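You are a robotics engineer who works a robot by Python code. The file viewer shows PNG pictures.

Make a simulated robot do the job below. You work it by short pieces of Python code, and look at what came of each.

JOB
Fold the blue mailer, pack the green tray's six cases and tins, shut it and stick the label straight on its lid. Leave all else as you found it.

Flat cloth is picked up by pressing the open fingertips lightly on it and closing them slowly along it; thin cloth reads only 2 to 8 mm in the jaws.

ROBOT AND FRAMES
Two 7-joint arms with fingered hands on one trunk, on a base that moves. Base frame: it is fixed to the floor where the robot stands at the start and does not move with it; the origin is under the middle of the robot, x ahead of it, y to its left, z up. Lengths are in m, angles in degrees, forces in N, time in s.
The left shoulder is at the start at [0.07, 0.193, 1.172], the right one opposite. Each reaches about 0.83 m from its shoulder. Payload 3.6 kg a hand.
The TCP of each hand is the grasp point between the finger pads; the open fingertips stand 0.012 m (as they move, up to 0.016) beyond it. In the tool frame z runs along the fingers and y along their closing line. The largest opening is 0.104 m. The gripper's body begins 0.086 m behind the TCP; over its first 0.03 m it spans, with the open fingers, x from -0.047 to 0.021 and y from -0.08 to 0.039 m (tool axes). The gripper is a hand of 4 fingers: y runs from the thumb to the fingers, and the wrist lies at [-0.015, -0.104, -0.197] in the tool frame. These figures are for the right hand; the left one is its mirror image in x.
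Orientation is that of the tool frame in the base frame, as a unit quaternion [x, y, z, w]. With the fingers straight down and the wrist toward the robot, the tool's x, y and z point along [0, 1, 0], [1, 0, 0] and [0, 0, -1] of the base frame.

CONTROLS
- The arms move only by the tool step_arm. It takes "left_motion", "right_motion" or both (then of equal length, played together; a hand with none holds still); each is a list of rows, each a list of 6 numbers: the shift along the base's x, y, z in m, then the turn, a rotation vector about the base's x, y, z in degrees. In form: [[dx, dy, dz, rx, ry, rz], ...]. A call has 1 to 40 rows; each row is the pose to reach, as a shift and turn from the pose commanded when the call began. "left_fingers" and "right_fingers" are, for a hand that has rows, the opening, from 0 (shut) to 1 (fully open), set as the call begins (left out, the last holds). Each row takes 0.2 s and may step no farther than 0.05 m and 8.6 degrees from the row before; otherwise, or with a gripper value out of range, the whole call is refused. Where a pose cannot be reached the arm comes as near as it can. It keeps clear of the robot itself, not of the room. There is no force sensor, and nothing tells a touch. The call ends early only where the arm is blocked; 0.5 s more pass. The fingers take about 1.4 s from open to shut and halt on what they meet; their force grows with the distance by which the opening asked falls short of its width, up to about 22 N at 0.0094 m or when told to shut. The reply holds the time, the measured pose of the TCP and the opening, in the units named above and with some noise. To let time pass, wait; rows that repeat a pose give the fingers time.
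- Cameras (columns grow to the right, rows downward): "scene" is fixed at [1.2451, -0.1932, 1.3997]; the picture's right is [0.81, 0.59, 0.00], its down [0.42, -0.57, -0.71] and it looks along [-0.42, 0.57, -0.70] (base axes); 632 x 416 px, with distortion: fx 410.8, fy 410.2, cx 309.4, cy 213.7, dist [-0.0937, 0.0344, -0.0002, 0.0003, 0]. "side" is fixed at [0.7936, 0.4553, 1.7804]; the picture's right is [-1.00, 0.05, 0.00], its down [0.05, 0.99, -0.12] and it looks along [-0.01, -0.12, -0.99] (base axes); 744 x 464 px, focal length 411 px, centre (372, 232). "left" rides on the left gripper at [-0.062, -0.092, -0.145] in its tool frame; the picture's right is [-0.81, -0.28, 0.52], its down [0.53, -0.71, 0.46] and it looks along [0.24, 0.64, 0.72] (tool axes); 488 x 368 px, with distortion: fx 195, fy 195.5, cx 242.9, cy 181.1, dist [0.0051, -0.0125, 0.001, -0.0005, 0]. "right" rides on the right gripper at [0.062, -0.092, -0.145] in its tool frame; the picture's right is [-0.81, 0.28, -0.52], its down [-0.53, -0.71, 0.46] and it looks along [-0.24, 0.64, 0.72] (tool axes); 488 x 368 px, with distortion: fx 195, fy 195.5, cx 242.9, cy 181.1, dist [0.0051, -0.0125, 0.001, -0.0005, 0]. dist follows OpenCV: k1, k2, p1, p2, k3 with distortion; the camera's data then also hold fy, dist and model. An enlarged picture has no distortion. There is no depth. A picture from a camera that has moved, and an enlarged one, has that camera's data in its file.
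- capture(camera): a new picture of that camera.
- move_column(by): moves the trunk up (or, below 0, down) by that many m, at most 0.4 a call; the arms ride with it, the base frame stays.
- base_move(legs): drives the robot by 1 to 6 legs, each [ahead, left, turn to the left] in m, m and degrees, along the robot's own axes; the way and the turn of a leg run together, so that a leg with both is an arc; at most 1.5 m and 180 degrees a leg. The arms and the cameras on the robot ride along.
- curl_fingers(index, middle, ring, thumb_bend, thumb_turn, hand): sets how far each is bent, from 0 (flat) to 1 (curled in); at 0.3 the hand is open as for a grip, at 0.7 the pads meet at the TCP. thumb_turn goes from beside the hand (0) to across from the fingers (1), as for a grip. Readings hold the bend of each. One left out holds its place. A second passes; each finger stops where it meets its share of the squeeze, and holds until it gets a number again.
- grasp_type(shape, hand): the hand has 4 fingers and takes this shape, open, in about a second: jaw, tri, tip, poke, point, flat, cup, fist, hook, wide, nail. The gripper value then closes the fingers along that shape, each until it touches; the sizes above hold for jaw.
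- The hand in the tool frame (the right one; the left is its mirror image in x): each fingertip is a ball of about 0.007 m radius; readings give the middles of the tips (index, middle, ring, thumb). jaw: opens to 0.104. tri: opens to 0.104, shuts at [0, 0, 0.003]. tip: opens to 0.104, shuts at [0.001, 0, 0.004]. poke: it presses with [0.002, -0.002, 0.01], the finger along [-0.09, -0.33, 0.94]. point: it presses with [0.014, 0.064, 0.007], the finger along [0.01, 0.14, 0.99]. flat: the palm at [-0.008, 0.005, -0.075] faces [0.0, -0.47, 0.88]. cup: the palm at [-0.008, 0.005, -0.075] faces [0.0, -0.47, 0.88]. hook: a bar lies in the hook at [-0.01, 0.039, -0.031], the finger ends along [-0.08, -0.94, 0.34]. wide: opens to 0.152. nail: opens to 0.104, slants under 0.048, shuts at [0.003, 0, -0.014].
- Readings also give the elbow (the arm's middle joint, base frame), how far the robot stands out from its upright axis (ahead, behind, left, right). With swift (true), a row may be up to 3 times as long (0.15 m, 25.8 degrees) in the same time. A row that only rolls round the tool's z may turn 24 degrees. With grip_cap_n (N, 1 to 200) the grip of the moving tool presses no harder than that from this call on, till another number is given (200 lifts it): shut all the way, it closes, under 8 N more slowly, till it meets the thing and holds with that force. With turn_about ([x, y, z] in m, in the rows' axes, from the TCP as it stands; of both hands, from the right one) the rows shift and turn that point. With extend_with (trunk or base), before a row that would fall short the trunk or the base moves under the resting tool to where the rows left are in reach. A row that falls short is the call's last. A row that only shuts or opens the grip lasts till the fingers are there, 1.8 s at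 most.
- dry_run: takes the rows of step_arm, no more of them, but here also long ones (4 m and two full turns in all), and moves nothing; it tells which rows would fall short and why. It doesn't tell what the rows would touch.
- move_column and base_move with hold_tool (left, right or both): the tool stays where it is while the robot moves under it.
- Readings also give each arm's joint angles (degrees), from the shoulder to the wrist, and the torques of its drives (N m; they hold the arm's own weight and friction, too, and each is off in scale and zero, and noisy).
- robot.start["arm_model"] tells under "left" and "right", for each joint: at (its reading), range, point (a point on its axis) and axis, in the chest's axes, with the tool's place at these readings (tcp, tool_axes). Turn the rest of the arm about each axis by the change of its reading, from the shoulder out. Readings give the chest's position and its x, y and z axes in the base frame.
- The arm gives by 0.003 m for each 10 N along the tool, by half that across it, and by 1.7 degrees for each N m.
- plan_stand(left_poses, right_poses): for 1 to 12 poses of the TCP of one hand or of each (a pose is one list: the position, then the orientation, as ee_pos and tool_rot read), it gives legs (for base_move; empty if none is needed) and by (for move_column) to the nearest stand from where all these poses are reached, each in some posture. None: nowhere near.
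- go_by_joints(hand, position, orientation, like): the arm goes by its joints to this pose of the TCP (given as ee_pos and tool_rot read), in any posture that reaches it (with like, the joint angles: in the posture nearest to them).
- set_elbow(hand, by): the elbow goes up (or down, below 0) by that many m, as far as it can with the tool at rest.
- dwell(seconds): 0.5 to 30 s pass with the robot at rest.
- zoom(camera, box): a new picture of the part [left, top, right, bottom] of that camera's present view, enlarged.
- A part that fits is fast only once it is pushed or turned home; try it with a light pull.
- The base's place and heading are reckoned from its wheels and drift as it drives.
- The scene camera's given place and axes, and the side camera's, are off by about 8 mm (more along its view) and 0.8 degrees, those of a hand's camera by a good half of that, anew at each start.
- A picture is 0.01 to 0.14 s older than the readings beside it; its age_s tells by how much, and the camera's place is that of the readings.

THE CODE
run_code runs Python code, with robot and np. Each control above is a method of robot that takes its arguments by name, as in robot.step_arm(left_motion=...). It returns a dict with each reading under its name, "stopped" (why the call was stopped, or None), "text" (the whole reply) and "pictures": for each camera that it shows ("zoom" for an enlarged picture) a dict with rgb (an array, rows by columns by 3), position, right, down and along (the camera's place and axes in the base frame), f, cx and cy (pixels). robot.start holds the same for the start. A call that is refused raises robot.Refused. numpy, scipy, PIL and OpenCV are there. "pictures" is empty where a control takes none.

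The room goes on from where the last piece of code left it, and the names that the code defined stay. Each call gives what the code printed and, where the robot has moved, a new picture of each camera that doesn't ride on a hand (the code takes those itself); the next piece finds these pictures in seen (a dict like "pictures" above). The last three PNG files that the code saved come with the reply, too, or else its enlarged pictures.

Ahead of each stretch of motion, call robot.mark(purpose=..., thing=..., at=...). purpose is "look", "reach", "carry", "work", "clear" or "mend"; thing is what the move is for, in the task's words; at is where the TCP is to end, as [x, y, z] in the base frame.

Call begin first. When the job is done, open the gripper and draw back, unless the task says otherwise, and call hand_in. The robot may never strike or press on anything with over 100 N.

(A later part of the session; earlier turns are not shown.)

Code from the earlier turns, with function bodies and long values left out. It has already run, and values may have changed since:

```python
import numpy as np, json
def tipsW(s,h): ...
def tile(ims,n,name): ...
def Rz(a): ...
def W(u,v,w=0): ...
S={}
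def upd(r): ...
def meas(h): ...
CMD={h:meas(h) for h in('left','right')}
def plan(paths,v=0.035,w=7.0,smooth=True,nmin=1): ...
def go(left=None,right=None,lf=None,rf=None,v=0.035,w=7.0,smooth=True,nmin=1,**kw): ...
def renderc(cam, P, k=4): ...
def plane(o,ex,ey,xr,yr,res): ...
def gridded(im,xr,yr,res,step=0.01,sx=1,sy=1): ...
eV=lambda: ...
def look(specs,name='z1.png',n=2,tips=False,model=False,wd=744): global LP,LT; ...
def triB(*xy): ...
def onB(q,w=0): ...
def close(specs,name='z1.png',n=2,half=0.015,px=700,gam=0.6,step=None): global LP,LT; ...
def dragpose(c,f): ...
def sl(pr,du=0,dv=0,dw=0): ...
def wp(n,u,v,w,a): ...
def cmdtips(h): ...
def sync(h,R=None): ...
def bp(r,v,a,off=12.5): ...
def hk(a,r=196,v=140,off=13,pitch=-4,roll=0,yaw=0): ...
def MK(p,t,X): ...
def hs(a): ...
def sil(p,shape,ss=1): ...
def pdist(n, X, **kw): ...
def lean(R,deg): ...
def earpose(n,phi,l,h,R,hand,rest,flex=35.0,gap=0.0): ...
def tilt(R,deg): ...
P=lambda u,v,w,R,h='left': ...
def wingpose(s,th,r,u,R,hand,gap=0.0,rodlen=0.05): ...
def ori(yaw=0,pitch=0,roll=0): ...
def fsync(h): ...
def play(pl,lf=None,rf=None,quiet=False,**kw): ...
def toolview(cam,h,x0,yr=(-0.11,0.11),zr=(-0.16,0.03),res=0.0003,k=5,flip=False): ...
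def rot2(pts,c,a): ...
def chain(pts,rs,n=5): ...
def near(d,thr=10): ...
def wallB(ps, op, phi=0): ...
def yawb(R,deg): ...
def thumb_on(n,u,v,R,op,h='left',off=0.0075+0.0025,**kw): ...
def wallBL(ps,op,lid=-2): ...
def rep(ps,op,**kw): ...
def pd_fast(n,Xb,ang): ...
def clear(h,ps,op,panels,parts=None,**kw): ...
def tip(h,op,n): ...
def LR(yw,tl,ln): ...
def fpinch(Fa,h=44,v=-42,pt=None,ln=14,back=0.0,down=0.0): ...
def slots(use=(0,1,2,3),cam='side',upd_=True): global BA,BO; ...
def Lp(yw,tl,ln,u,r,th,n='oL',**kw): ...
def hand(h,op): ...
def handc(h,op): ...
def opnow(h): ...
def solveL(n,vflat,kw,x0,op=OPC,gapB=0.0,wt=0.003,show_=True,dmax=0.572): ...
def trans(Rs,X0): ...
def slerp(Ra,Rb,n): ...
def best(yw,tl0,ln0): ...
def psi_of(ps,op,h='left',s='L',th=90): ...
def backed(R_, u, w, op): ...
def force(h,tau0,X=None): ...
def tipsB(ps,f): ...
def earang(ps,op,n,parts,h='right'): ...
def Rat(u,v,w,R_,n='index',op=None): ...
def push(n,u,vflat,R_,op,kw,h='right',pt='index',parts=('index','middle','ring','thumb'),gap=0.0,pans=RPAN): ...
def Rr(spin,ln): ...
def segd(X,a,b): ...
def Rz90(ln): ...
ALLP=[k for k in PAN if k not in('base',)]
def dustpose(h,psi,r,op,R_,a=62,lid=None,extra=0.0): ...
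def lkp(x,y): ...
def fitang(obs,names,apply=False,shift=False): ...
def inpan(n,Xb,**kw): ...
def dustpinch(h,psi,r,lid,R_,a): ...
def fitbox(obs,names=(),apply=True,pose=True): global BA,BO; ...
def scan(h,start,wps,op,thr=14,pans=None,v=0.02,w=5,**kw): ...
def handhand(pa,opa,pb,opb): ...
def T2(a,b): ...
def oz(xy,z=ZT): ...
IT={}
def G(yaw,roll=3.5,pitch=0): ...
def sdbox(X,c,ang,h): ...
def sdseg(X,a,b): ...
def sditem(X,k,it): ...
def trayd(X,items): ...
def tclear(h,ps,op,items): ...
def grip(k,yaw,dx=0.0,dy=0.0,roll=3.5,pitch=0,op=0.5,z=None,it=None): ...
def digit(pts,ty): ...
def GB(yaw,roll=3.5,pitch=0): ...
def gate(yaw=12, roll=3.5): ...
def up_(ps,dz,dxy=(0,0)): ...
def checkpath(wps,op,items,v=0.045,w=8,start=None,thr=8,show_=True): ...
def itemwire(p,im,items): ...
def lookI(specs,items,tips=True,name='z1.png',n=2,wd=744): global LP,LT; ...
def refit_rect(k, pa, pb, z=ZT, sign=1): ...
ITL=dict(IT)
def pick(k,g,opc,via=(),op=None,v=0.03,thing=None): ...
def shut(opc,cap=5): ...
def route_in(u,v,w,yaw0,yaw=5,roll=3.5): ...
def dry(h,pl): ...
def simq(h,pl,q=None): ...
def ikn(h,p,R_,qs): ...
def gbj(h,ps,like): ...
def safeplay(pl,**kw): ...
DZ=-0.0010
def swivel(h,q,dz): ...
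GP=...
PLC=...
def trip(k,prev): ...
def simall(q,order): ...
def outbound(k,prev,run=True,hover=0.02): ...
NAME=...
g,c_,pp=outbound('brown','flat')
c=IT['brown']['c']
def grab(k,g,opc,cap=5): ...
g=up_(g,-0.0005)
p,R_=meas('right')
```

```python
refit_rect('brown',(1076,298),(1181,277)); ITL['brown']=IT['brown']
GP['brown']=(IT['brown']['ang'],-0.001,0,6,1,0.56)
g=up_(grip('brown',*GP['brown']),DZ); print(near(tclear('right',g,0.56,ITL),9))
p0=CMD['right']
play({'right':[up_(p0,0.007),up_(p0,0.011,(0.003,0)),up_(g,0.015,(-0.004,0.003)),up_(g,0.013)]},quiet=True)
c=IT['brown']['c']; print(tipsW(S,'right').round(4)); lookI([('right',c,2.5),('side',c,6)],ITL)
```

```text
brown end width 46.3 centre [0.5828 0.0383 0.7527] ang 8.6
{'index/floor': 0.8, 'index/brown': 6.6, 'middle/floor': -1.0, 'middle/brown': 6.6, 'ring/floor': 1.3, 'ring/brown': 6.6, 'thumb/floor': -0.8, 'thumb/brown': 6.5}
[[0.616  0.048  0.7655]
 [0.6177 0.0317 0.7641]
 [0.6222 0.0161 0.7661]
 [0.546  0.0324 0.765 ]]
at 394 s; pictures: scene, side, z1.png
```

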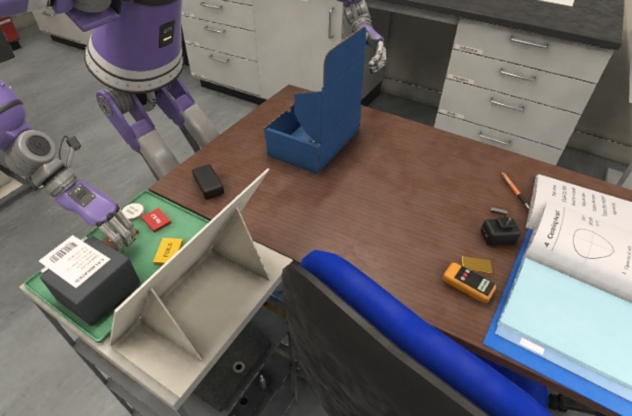

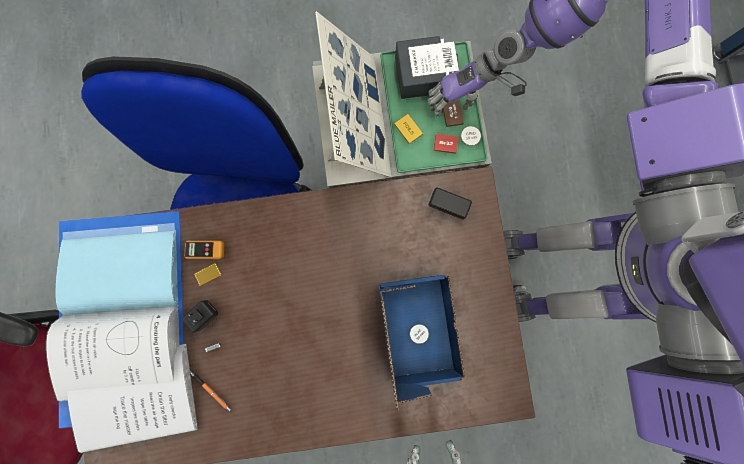

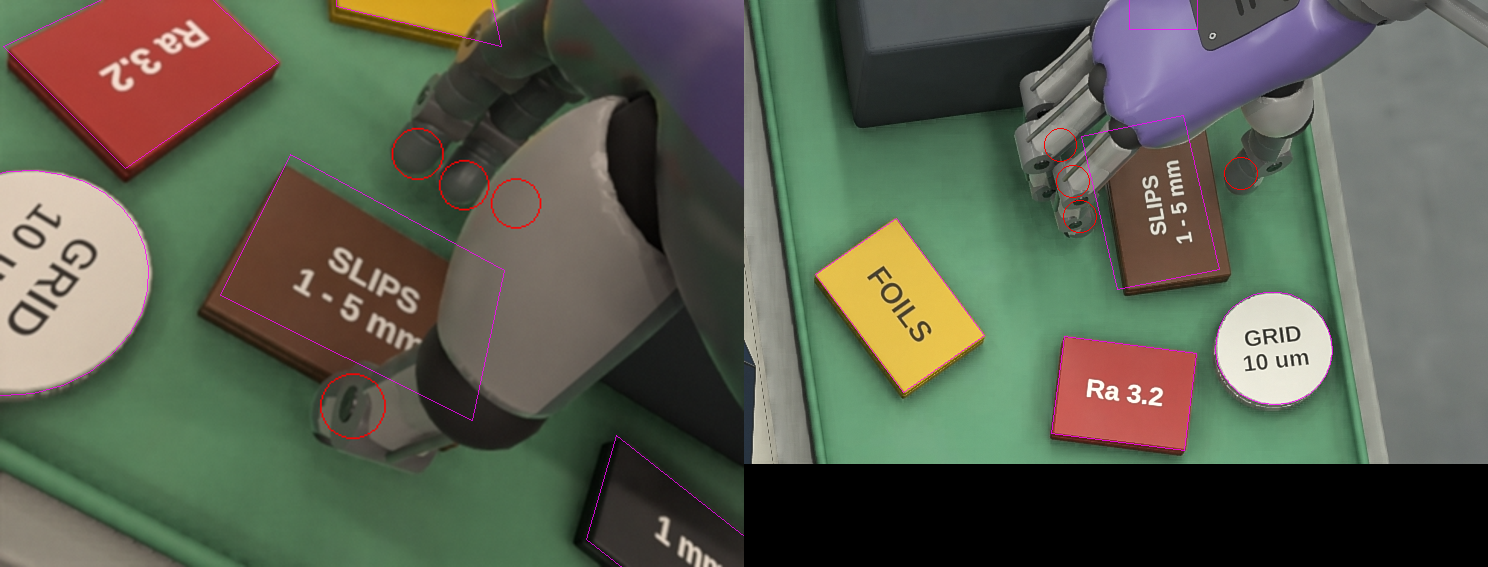

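```python
refit_rect('brown',(1124,289),(1230,274)); ITL['brown']=IT['brown']
GP['brown']=(IT['brown']['ang'],-0.001,0,6,1,0.56)
g=up_(grip('brown',*GP['brown']),-0.0002)
def toolt(): p,R_=meas('right'); return ((tipsW(S,'right')-p)@R_*1000).round(1).tolist()
if grab('brown',g,0.30,8):
    play({'right':[up_(g,0.001),up_(g,0.002),up_(g,0.002)]},quiet=True); print(S['right_opening'],toolt(),tipsW(S,'right')[:,2].round(4))
    MK('carry',NAME['brown'],pp)
    play({'right':[up_(g,0.006),up_(g,0.013),up_(g,0.022)]},quiet=True); print(S['right_opening'],toolt())
p=meas('right')[0]; lookI([('right',p,3),('left',p,6)],{},tips=False)
```

```text
brown end width 46.2 centre [0.5772 0.039  0.7527] ang 5.2
down err [-0.4 -1.3  1.7] [0.7551 0.7538 0.7558 0.7545]
opening 0.0404 tips z [0.7555 0.7533 0.7552 0.7546] tool [[4.5, 25.7, 3.3], [-11.3, 27.3, 4.0], [-28.3, 27.6, 0.5], [0.6, -30.7, 2.8]]
0.0401 [[4.5, 25.7, 3.3], [-11.3, 27.3, 4.0], [-28.3, 27.6, 0.5], [0.6, -30.7, 2.8]] [0.7557 0.7535 0.7554 0.755 ]
0.04 [[4.5, 25.7, 3.3], [-11.3, 27.3, 4.0], [-28.3, 27.6, 0.5], [0.6, -30.7, 2.8]]
at 398 s; pictures: scene, side, z1.png
```

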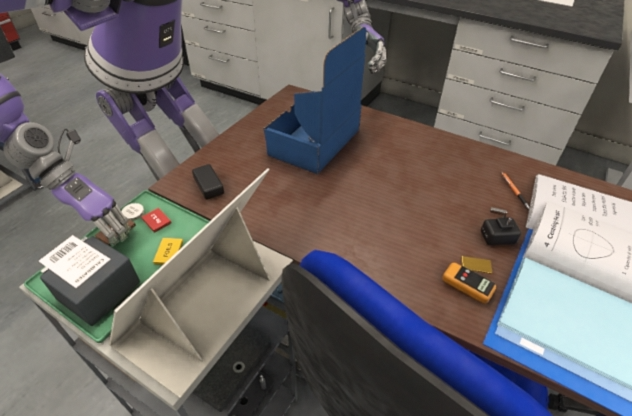

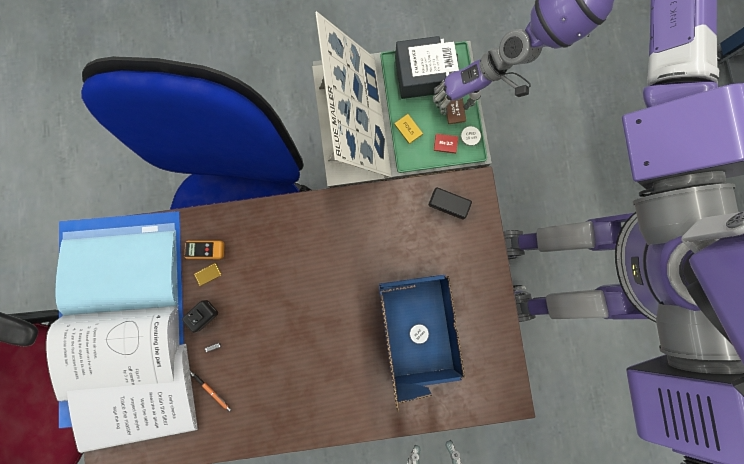

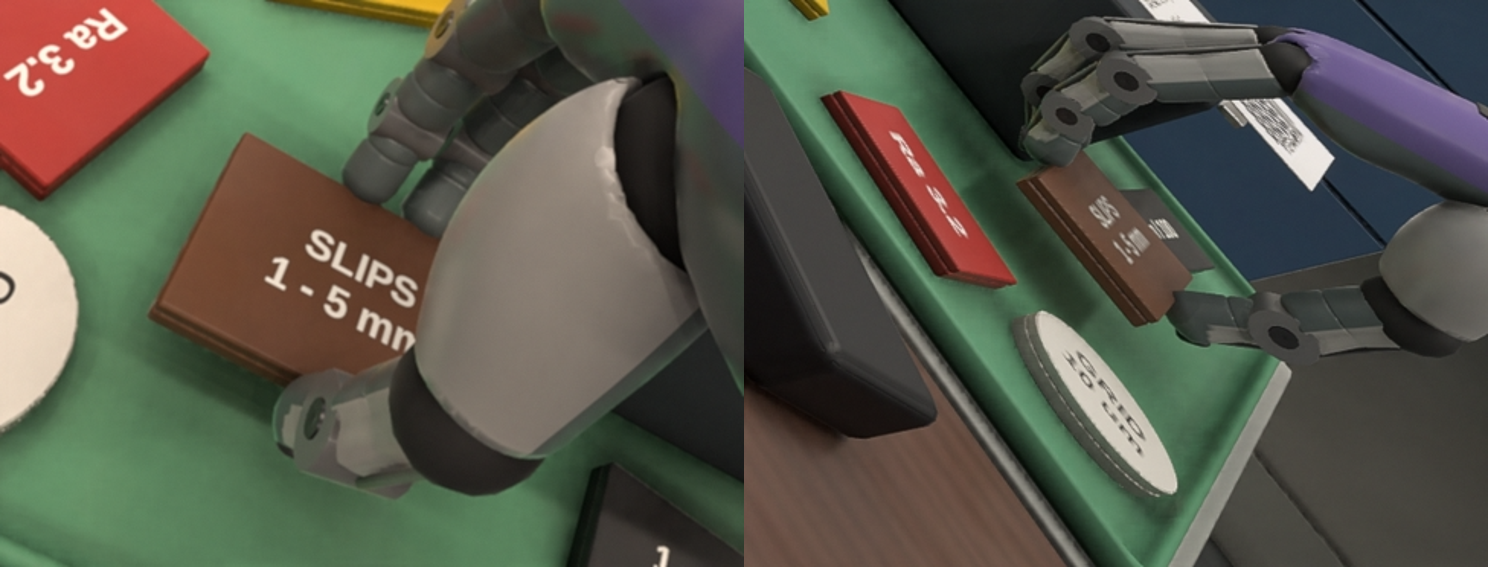

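```python
ITL.pop('brown',None)
def carry(k,g,u,v,w,yaw=0,vv=0.036,run=True):
    gy,roll,pitch=GP[k][0],GP[k][3],GP[k][4]
    A,_=route_in(u,v,w,gy,yaw=yaw,roll=roll); pp=(W(u,v,w),GB(yaw,roll,pitch))
    if v<-0.01: A[-2:]=[(W(-0.034,max(v-0.004,-0.05),0.099),GB(yaw,roll*0.5,-1)),(W(u-0.005,v+0.002,0.058),GB(yaw,roll*0.8,pitch))]
    over=(np.array([g[0][0]*0.6+0.655*0.4,g[0][1]*0.6+0.27*0.4,0.805]),G(gy*0.9,roll))
    pl=checkpath([over]+A+[up_(pp,0.016)],0.45,ITL,v=vv)+[up_(pp,0.006),pp]
    print('at place',near(clear('right',pp,0.55,ALLP),12)); PLC[k]=(u,v,w,yaw)
    if run:
        MK('carry',NAME[k],pp); safeplay({'right':pl})
    return pp
pp=carry('brown',g,-0.010,-0.047,0.0130,run=False)
```

```text
17 rows, least wrist distance 0.274
at place {}
at 398 s; pictures: none, as the robot has not moved
```

```python
pp=carry('brown',g,-0.010,-0.047,0.0130)
print(S['right_opening'],toolt())
lookI([('right',pp[0],2),('left',pp[0],2.5)],{},tips=False)
```

```text
17 rows, least wrist distance 0.274
at place {}
right tcp [-11.9 -44.5  22.9] err [-1.9  2.5  9.9] 0.6 deg open 0.0312 tips [[10.9, -37.9, 19.6], [10.8, -55.3, 18.8], [10.9, -72.3, 20.0], [-35.4, -44.2, 19.6]] 
   q [61.2, 18.3, -70.5, 108.6, 3.3, -84.7, 73.3] tau [3.47, 1.41, 2.71, 1.35, 0.09, -0.66, -0.28] elbow [-216. -347.  181.]
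0.0312 [[6.1, 22.7, 4.3], [-11.3, 22.6, 3.5], [-28.1, 22.7, 0.6], [-0.0, -23.6, 2.9]]
at 402 s; pictures: scene, side, z1.png
```

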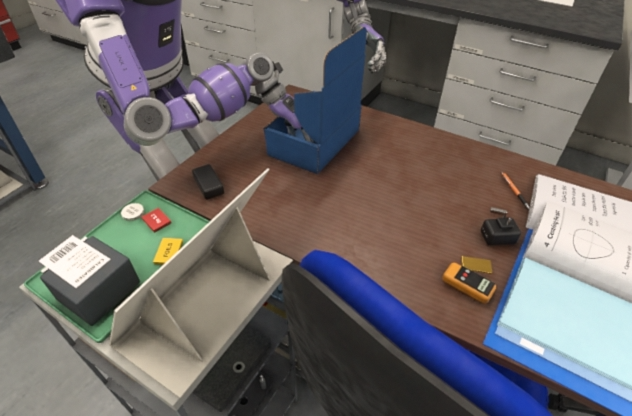

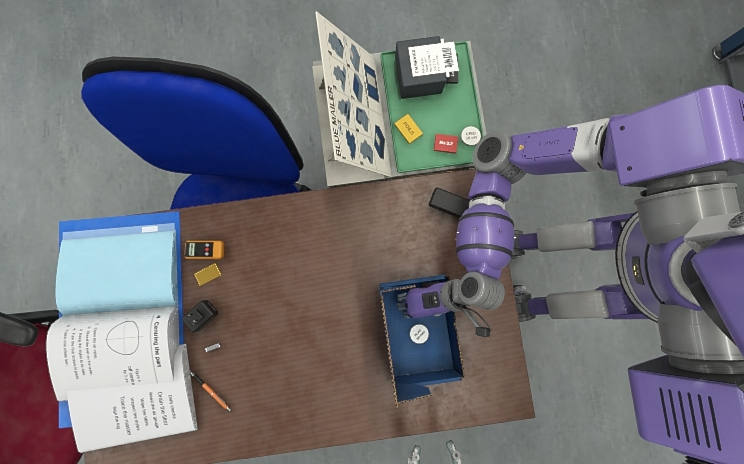

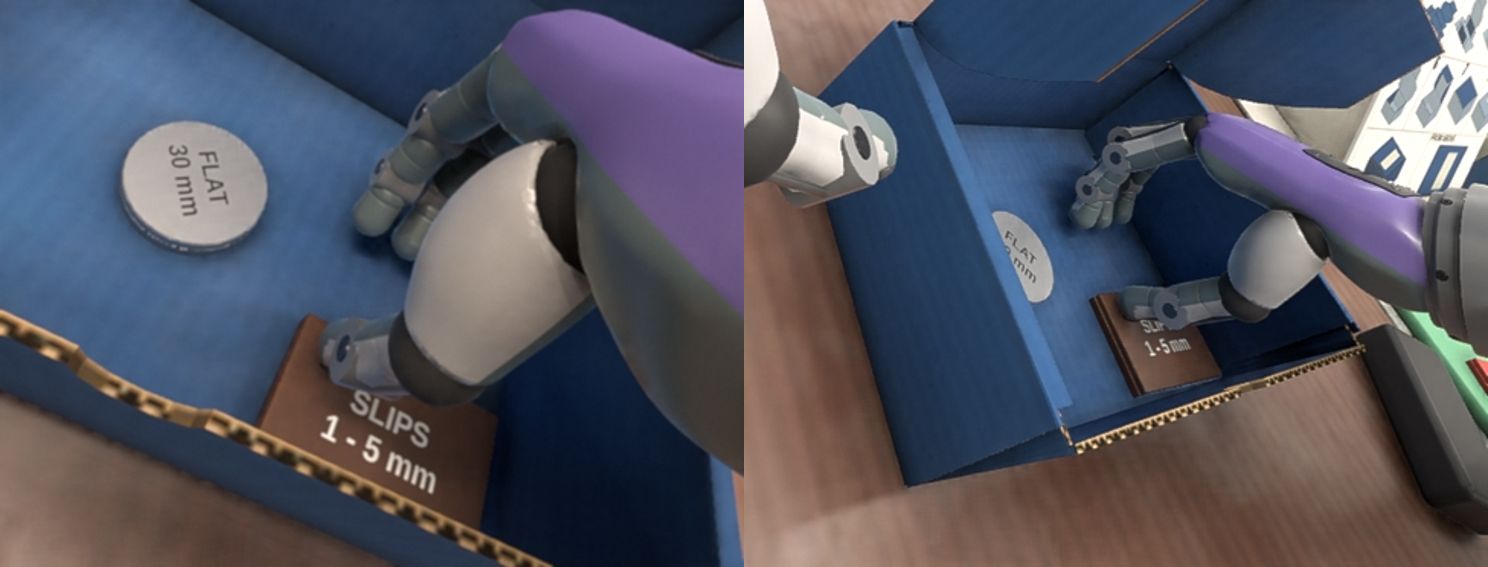

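```python
for q in ((308,313),(497,412),(1093,296),(1143,389),(1221,374)): print(q,onB(q,8))
look([('side',W(0.0,-0.07,0.05),6),('scene',W(0.02,-0.03,0.08),3.3),('side',W(0.0,0.07,0.08),5),('left',W(0.0,0.0,0.04),1.6)],model=True,tips=False)
```

```text
(308, 313) [-27.8 -30.9   8. ]
(497, 412) [ -28.9 -101.2    8. ]
(1093, 296) [-25.4 -33.3   8. ]
(1143, 389) [-68.8 -37.    8. ]
(1221, 374) [ -72.7 -109.     8. ]
at 402 s; pictures: z1.png
```

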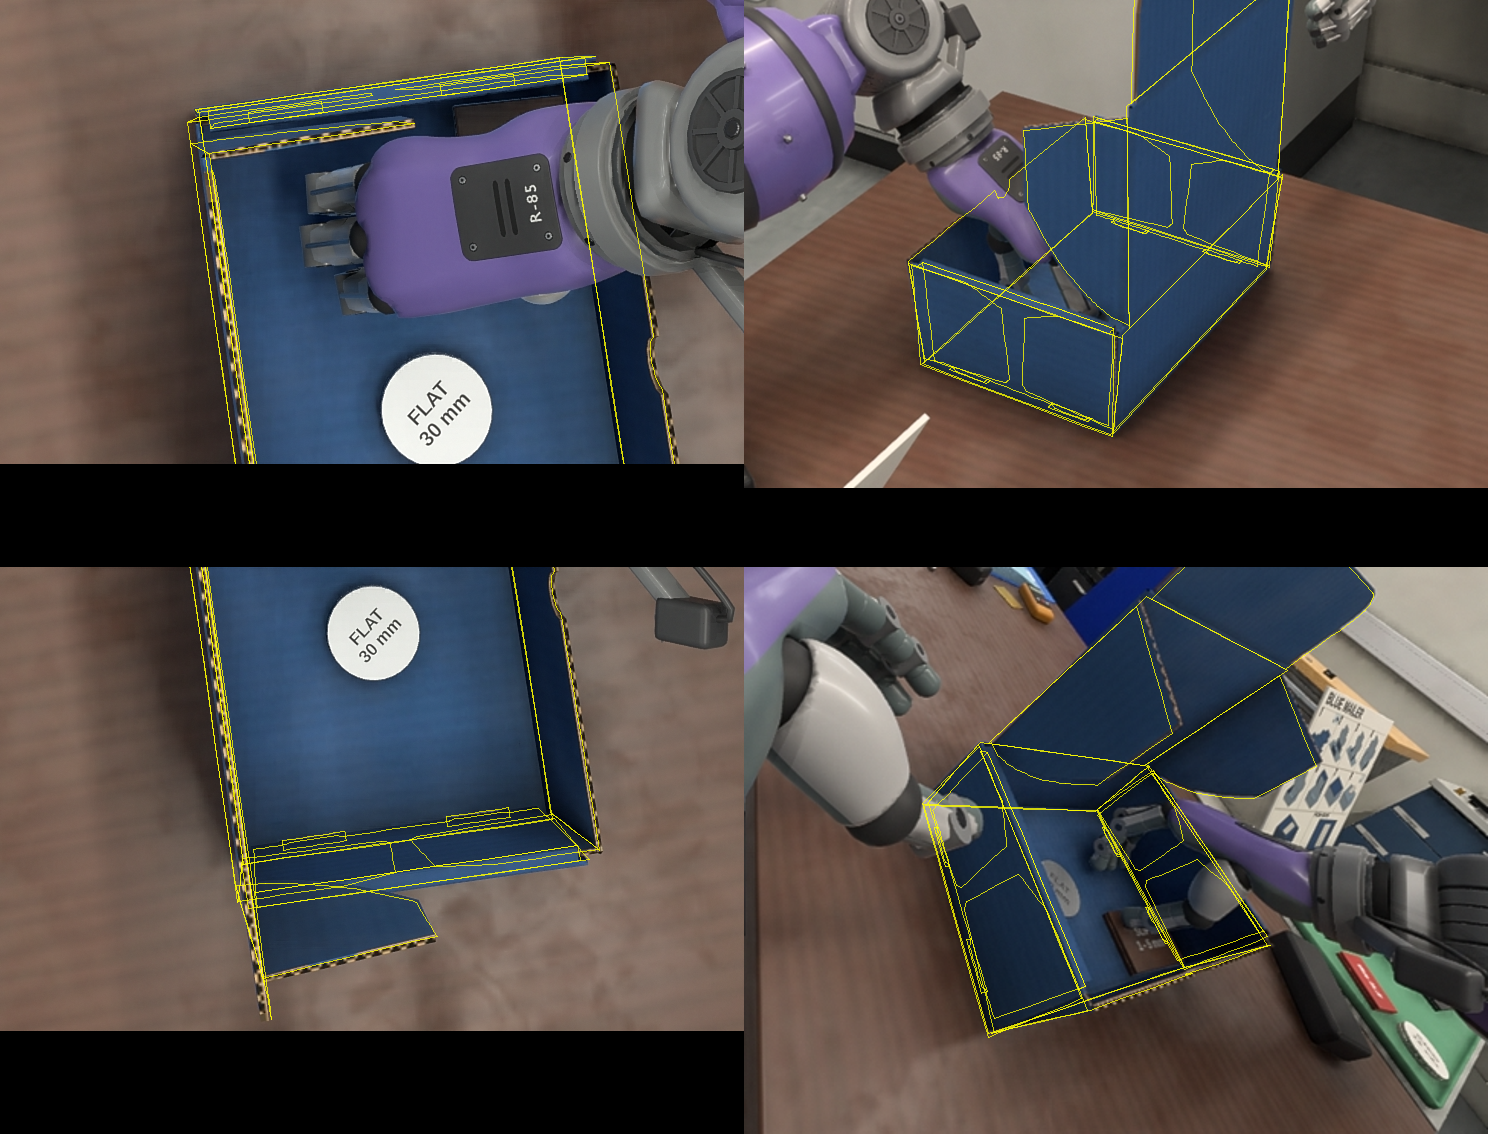

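```python
R_=pp[1]
MK('mend','brown SLIPS case: slide it clear of the front wall',W(0.006,-0.043,0.021))
play({'right':[(W(-0.010,-0.046,0.0175),R_),(W(-0.010,-0.046,0.0205),R_),(W(-0.005,-0.045,0.0205),R_),(W(0.001,-0.044,0.0205),R_),(W(0.007,-0.043,0.0205),R_)]})
lookI([('right',W(-0.02,-0.06,0.01),2),('left',W(-0.02,-0.06,0.01),3.5)],{},tips=True)
```

```text
right tcp [  6.8 -42.4  22. ] err [-0.2  0.6  1.5] 0.8 deg open 0.0312 tips [[29.8, -36.3, 18.8], [29.4, -53.4, 17.9], [29.5, -70.4, 19.2], [-16.2, -42.0, 18.5]] 
   q [63.4, 17.3, -70.2, 105.5, 5.1, -83.4, 72.7] tau [9.56, -1.35, 5.7, 6.59, -0.87, 0.4, 0.05] elbow [-207. -342.  185.]
at 403 s; pictures: scene, side, z1.png
```

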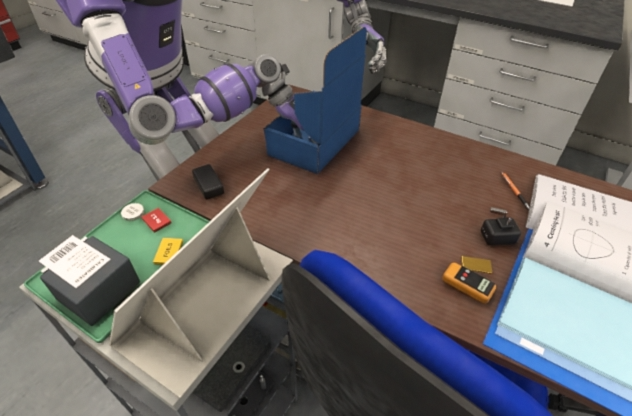

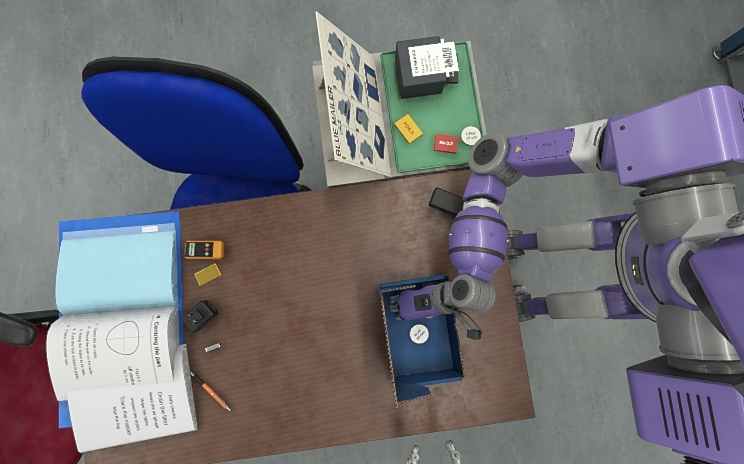

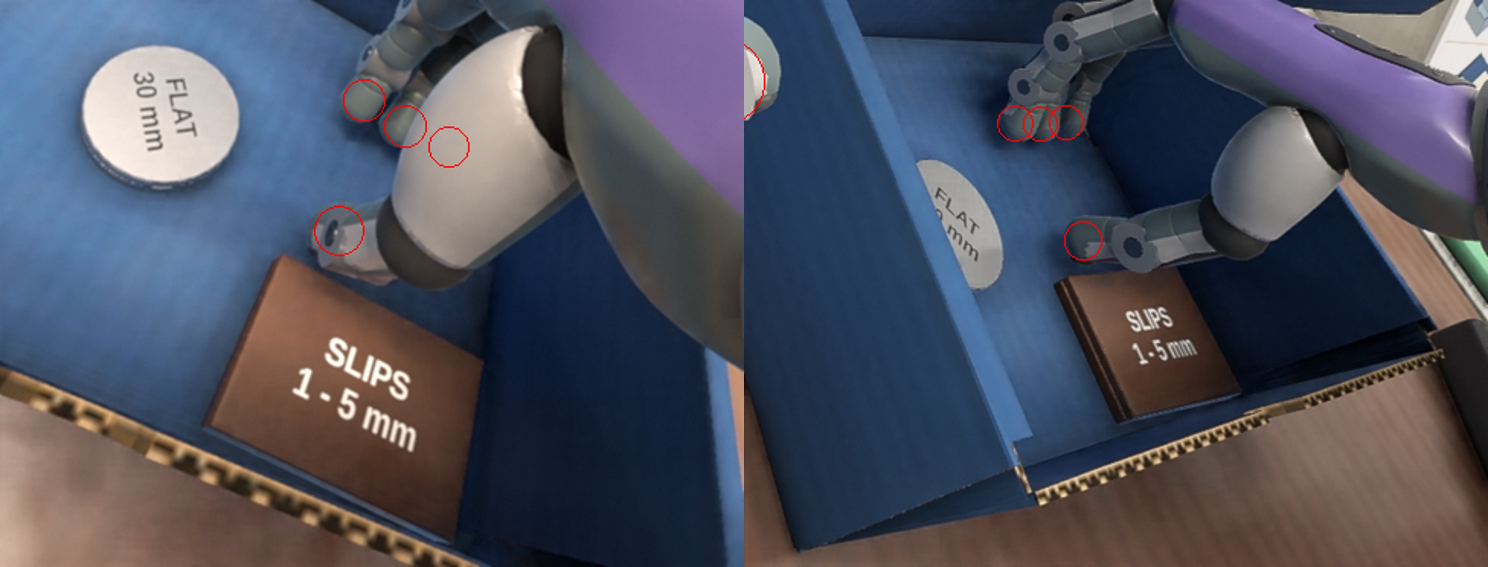

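```python
for a,b in (((284,255),(1067,278)),((207,425),(1131,417)),((456,540),(1240,393))): print(triB(a,b))
print(onB((484,358),9))
for ps in ((W(-0.010,-0.0445,0.0229),R_),): print(near(clear('right',ps,0.3,ALLP),25))
```

```text
(array([-26.3, -30.9,  11.7]), array([0.5, 0.5]))
(array([-70.6, -28. ,  12.4]), array([0.2, 0.2]))
(array([-73.1, -97.8,  13. ]), array([0.3, 0.3]))
[ -27.2 -102.     9. ]
{'ring/dR': 18.9, 'palm/dR': 14.1, 'ring/sR': 21.7, 'palm/sR': 22.5, 'ring/iR': 21.6, 'palm/iR': 22.5}
at 403 s; pictures: none, as the robot has not moved
```

```python
R_=GB(0,2,2)
print(near(clear('right',(W(-0.018,-0.055,0.02),R_),0.3,ALLP),12),near(clear('right',(W(0.0,-0.052,0.02),R_),0.3,ALLP),12))
play({'right':[(W(0.003,-0.045,0.027),R_),(W(-0.010,-0.052,0.028),R_),(W(-0.018,-0.055,0.026),R_),(W(-0.018,-0.055,0.0175),R_),(W(-0.018,-0.055,0.0175),R_),(W(-0.012,-0.054,0.0175),R_),(W(-0.006,-0.053,0.0175),R_),(W(0.0,-0.052,0.0175),R_)]})
lookI([('right',W(-0.02,-0.06,0.01),2),('left',W(-0.02,-0.06,0.01),3.5)],{},tips=True)
```

```text
{} {'palm/dR': 9.2}
right tcp [ -0.8 -50.7  23.4] err [-0.8  1.3  5.9] 0.8 deg open 0.0321 tips [[22.3, -44.7, 20.0], [22.0, -61.8, 20.1], [22.1, -78.6, 22.6], [-27.5, -50.7, 19.1]] 
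   q [63.7, 17.2, -71.7, 106.7, 3.7, -87.2, 71.8] tau [7.34, 0.12, 4.41, 2.95, -0.8, 0.2, 0.0] elbow [-204. -343.  184.]
at 405 s; pictures: scene, side, z1.png
```

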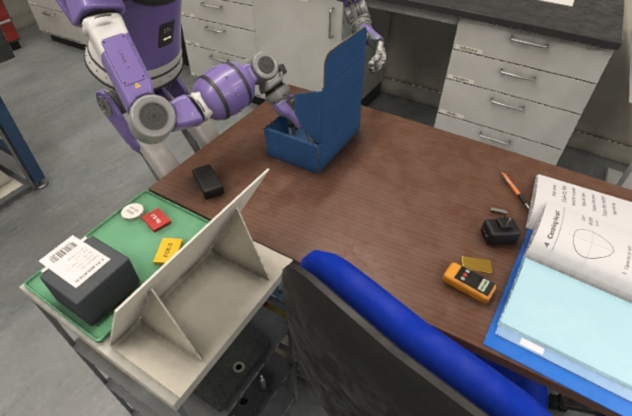

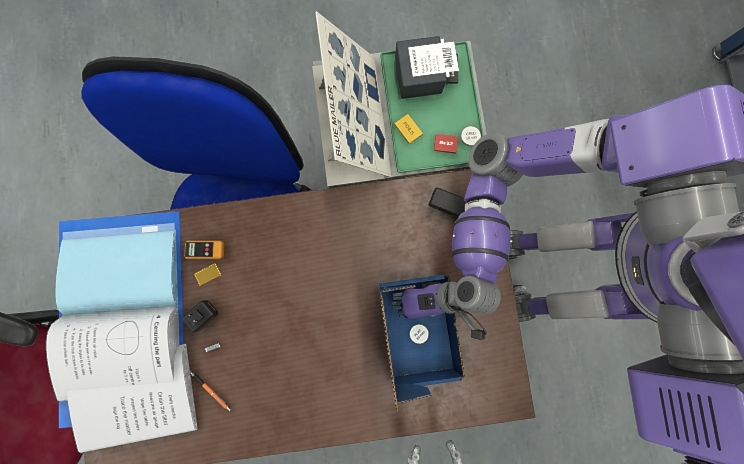

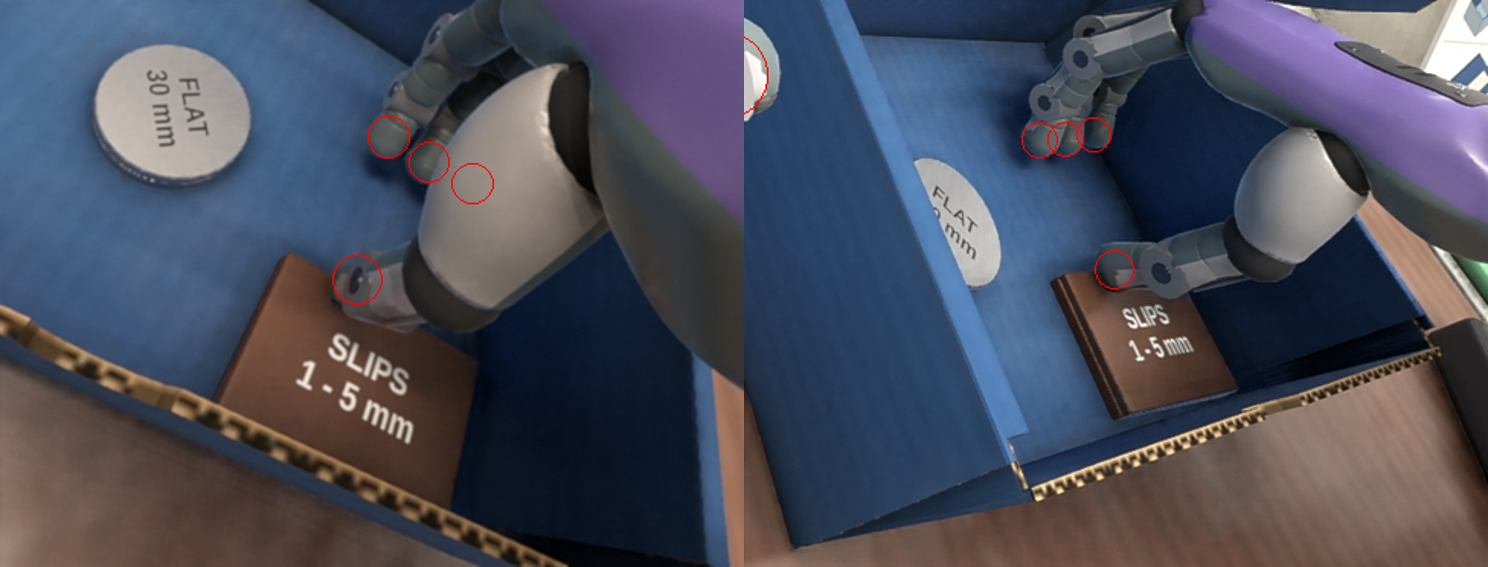

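```python
gy=GP['yellow'][0]; cy=IT['yellow']['c']
wps=[(W(-0.010,-0.048,0.058),GB(0,2,1)),(W(-0.034,-0.050,0.099),GB(2,2,-1))]+gate(12,2)[::-1]+[(np.array([0.655,0.27,0.832]),G(25,2,-4)),(np.array([0.675,0.13,0.80]),G(30,0))]
pl=checkpath(wps,0.35,ITL,v=0.042)
sv=CMD['right']; g=grip('yellow',32.5,0,0,0,0,0.5); CMD['right']=g
A,pp=route_in(0.015,-0.045,0.01,gy,yaw=0,roll=0); p2=plan({'right':[wps[-1]]+A+[pp]},0.045,8.4,True,1)['right']; CMD['right']=sv
t=dry('right',pl+[g]+p2); print(len(pl+p2),t)
if 'every' in t:
    MK('reach',NAME['yellow'],g); play({'right':pl})
    r=upd(robot.grasp_type(shape='nail',hand='right')); print(S['right_opening'],toolt()); print(r['text'][:600])
```

```text
13 rows, least wrist distance 0.275
27 every row is in reach
right tcp [ -69.5 -450.    59.9] err [-0.6 -1.1  1.8] 0.6 deg open 0.0303 tips [[-51.1, -435.1, 55.7], [-44.2, -450.8, 56.4], [-37.1, -466.0, 59.5], [-90.8, -459.5, 57.0]] 
   q [43.8, 92.4, -53.0, 114.9, 70.2, -18.9, 5.2] tau [4.54, 11.67, 7.46, 2.62, -0.32, 0.6, 0.03] elbow [-381. -585.  426.]
0.0957 [[-0.2, 55.6, 4.4], [-9.2, -6.0, -44.1], [-24.8, -7.2, -51.8], [0.4, -58.0, 1.4]]
time: 409.2
left_ee_pos: [0.6988, 0.8151, 0.8915]
left_tool_rot: [0.563, 0.625, -0.365, 0.399]
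left_opening: 0.0526
left_shape: jaw
left_bend: [0.5, 0.5, 0.5, 0.5, 1.0]
left_fingertips: [[-0.0063, 0.0331, 0.0037], [0.0111, 0.0331, 0.0031], [0.0274, 0.0329, 0.0004], [0.0002, -0.0344, 0.0035]]
left_joint angles: [-35.1, 114.3, 2.0, 89.1, 52.9, 53.1, 102.1]
left_joint torques: [8.93, 5.7, 3.95, -1.11, 0.34, 0.92, -0.01]
left_elbow: [0.4251, 0.9519, 1.2051]
right_ee_pos: [0.6744, 0.1293, 0.8018]
right_tool_rot: [0.5, 0.866, -0.005, 0.004]
right_opening: 0.0957
right_shape: nail
right_bend: [0.32,
at 409 s; pictures: scene, side
```

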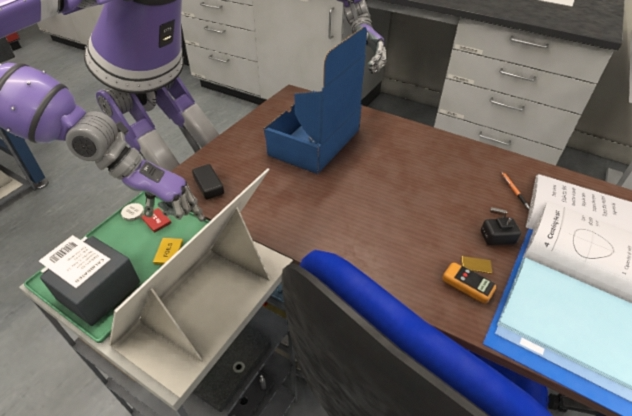

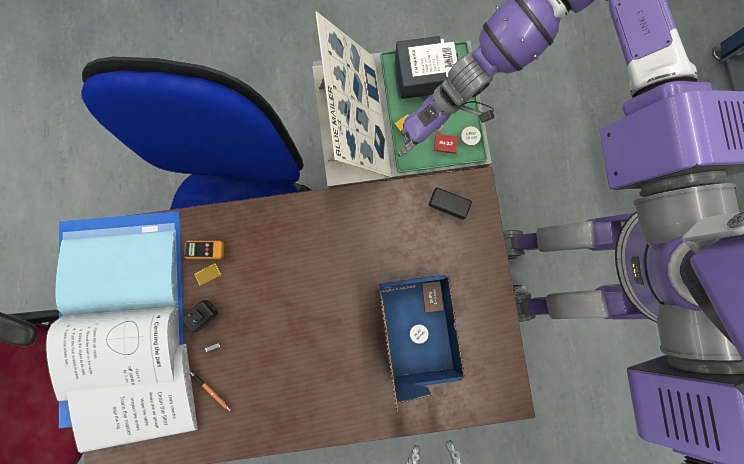

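```python
for ps,op in (((np.array([0.684,0.105,0.792]),G(31.5,0)),0.60),((np.array([0.690,0.088,0.784]),G(32.5,0)),0.52),((np.array([cy[0],cy[1],0.776]),G(32.5,0)),0.47)):
    go(right=[ps],rf=op,v=0.008,quiet=True,grip_cap_n=200); print(op,S['right_opening'],toolt(),S['right_bend'])
p=meas('right')[0]; lookI([('right',p,3),('left',p,6),('scene',p,6),('side',p,6)],ITL,tips=True)
```

```text
0.6 0.0627 [[0.1, 38.0, -2.7], [-8.5, -4.3, -47.2], [-25.1, -6.7, -56.2], [0.1, -38.6, -3.5]] [0.49, 0.93, 0.95, 0.39, 1.0]
0.52 0.0548 [[0.2, 31.9, -9.4], [-8.7, -3.7, -48.2], [-25.1, -6.7, -56.2], [0.3, -31.5, -9.1]] [0.57, 0.93, 0.95, 0.38, 1.0]
0.47 0.0427 [[1.9, 25.2, -13.9], [-9.0, -4.1, -51.2], [-24.5, -7.3, -59.7], [1.0, -25.9, -12.7]] [0.68, 0.95, 0.97, 0.39, 1.0]
at 415 s; pictures: scene, side, z1.png
```

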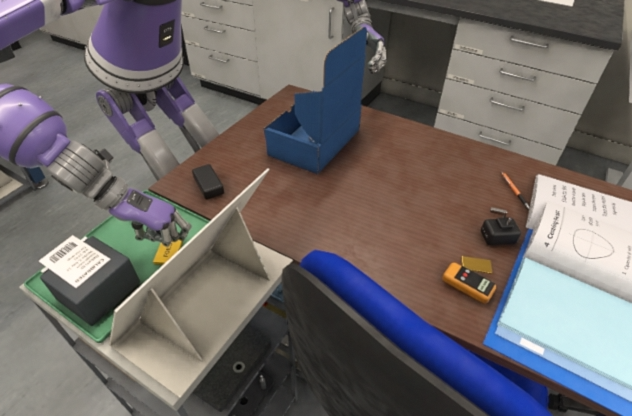

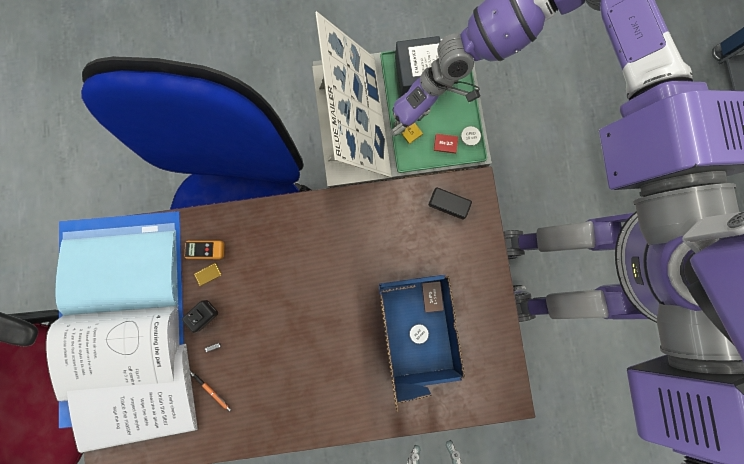

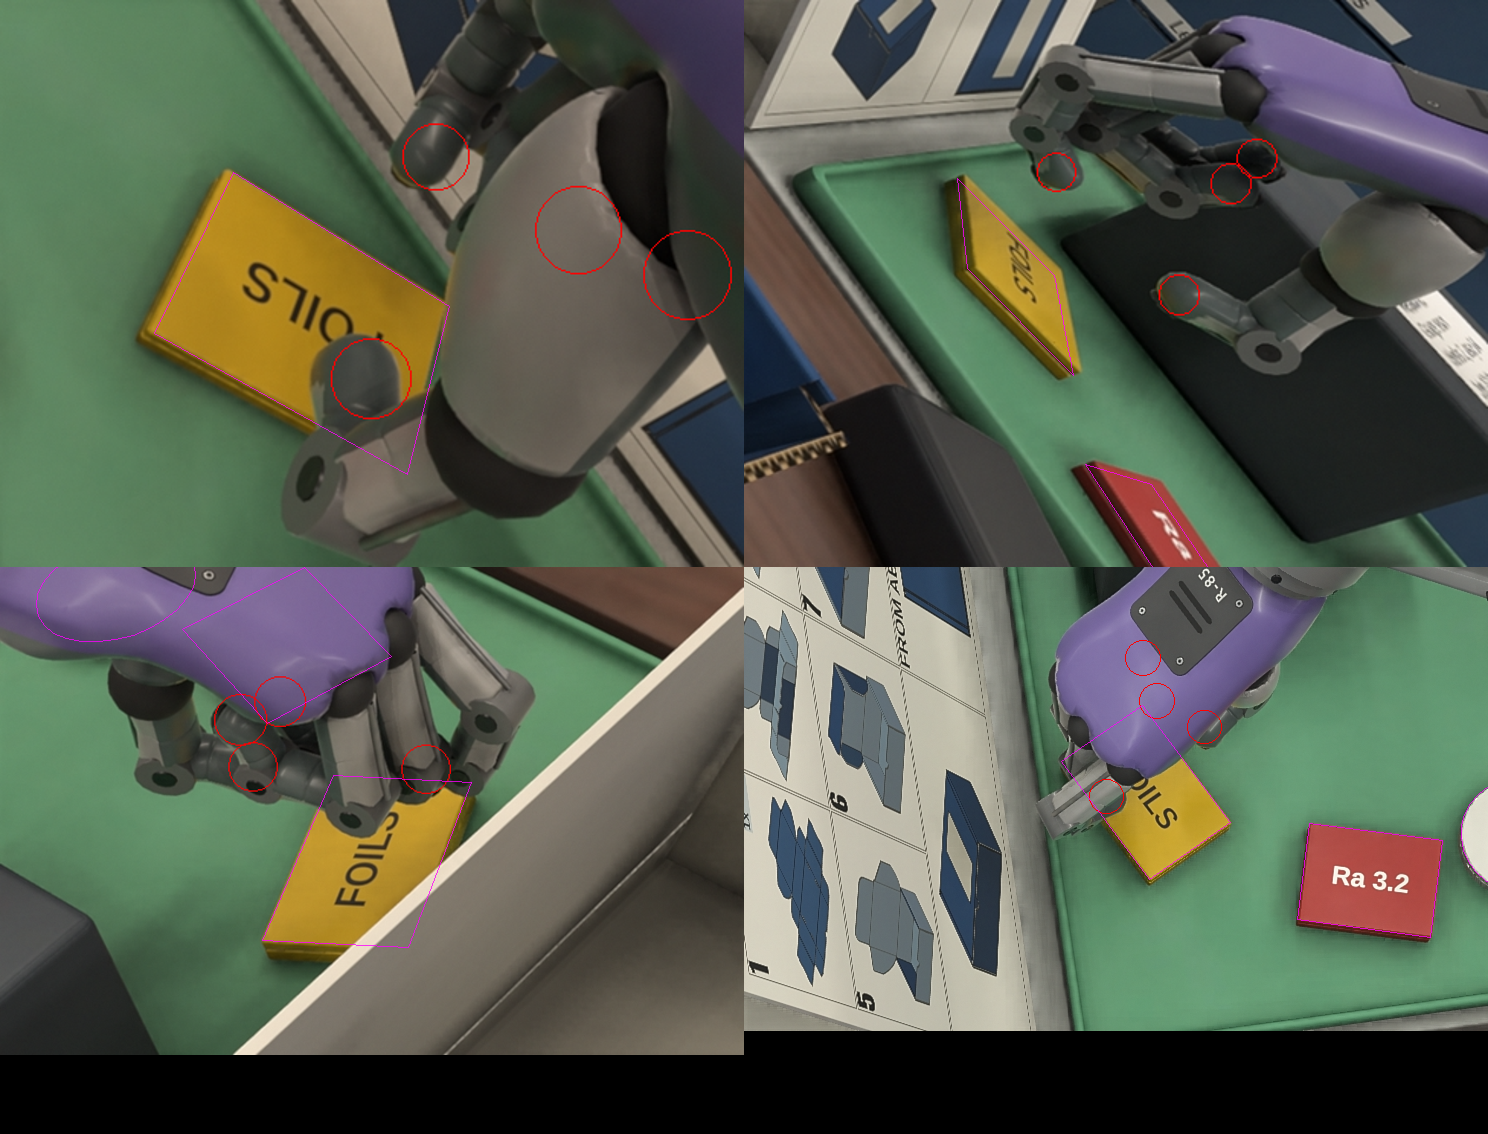

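```python
p,R_=meas('right'); ims=[]
for cam in ('left','right'):
    xr=(-0.055,0.055); yr=(-0.045,0.005); res=0.00008
    Pw=plane(p+R_[:,0]*0.001,R_[:,1],R_[:,2],xr,yr,res)
    im=np.uint8(np.clip(renderc(cam,Pw,6).astype(float)*1.5,0,255)); ims.append(gridded(im,xr,yr,res,0.005))
tile(ims,1,'z1.png')
```

```text
at 415 s; pictures: z1.png
```

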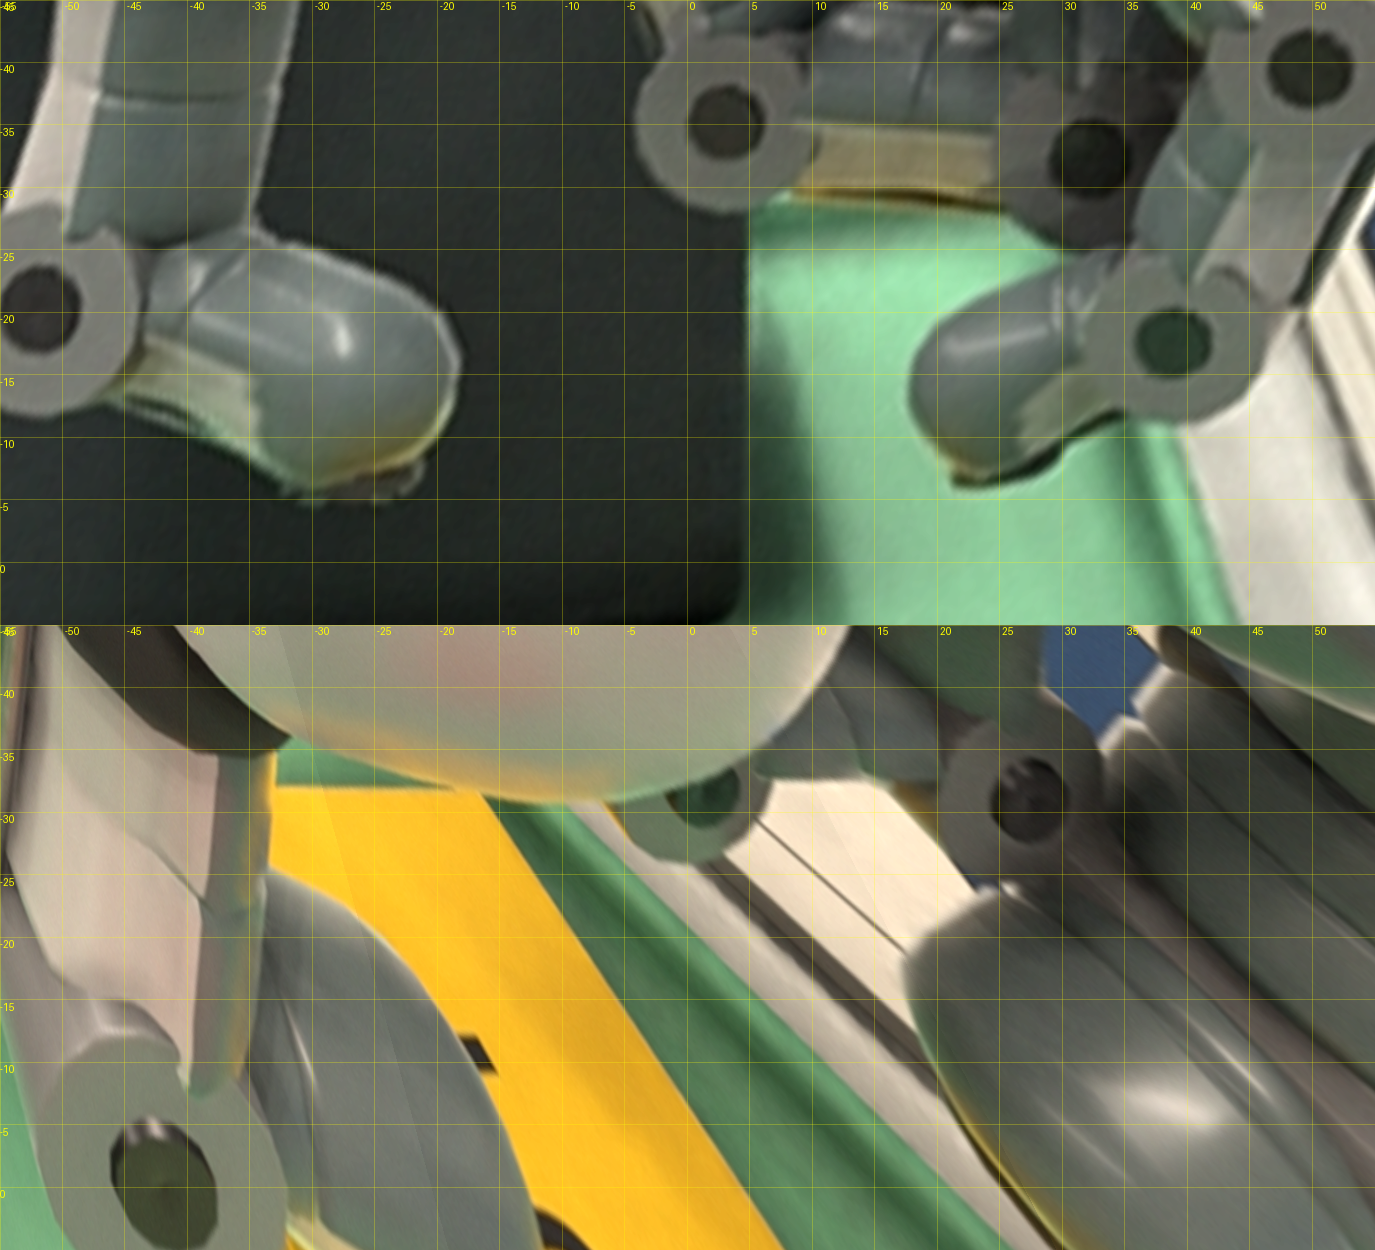

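```python
def ngrip(k,yaw,z,dx=-0.001,dy=0):
    p=IT[k]['c']+Rz(yaw)@np.array([dy,dx,0]); p[2]=z; return p,G(yaw,0,0)
g=ngrip('yellow',32.5,0.7405); MK('reach',NAME['yellow'],g)
go(right=[up_(g,0.016)],rf=0.53,v=0.007,quiet=True); print(S['right_opening'],toolt()); t=tipsW(S,'right')
print('tips in case frame',((t[[0,3]]-cy)@Rz(32.5)*1000).round(1))
p=meas('right')[0]; lookI([('right',p,3),('left',p,6)],ITL,tips=True)
```

```text
0.0552 [[-0.1, 35.3, -8.1], [-9.4, -3.9, -46.6], [-24.6, -7.0, -56.1], [-0.0, -35.8, -9.1]]
tips in case frame [[ 34.1  -0.3  14.2]
 [-37.   -0.2  15. ]]
at 416 s; pictures: scene, side, z1.png
```

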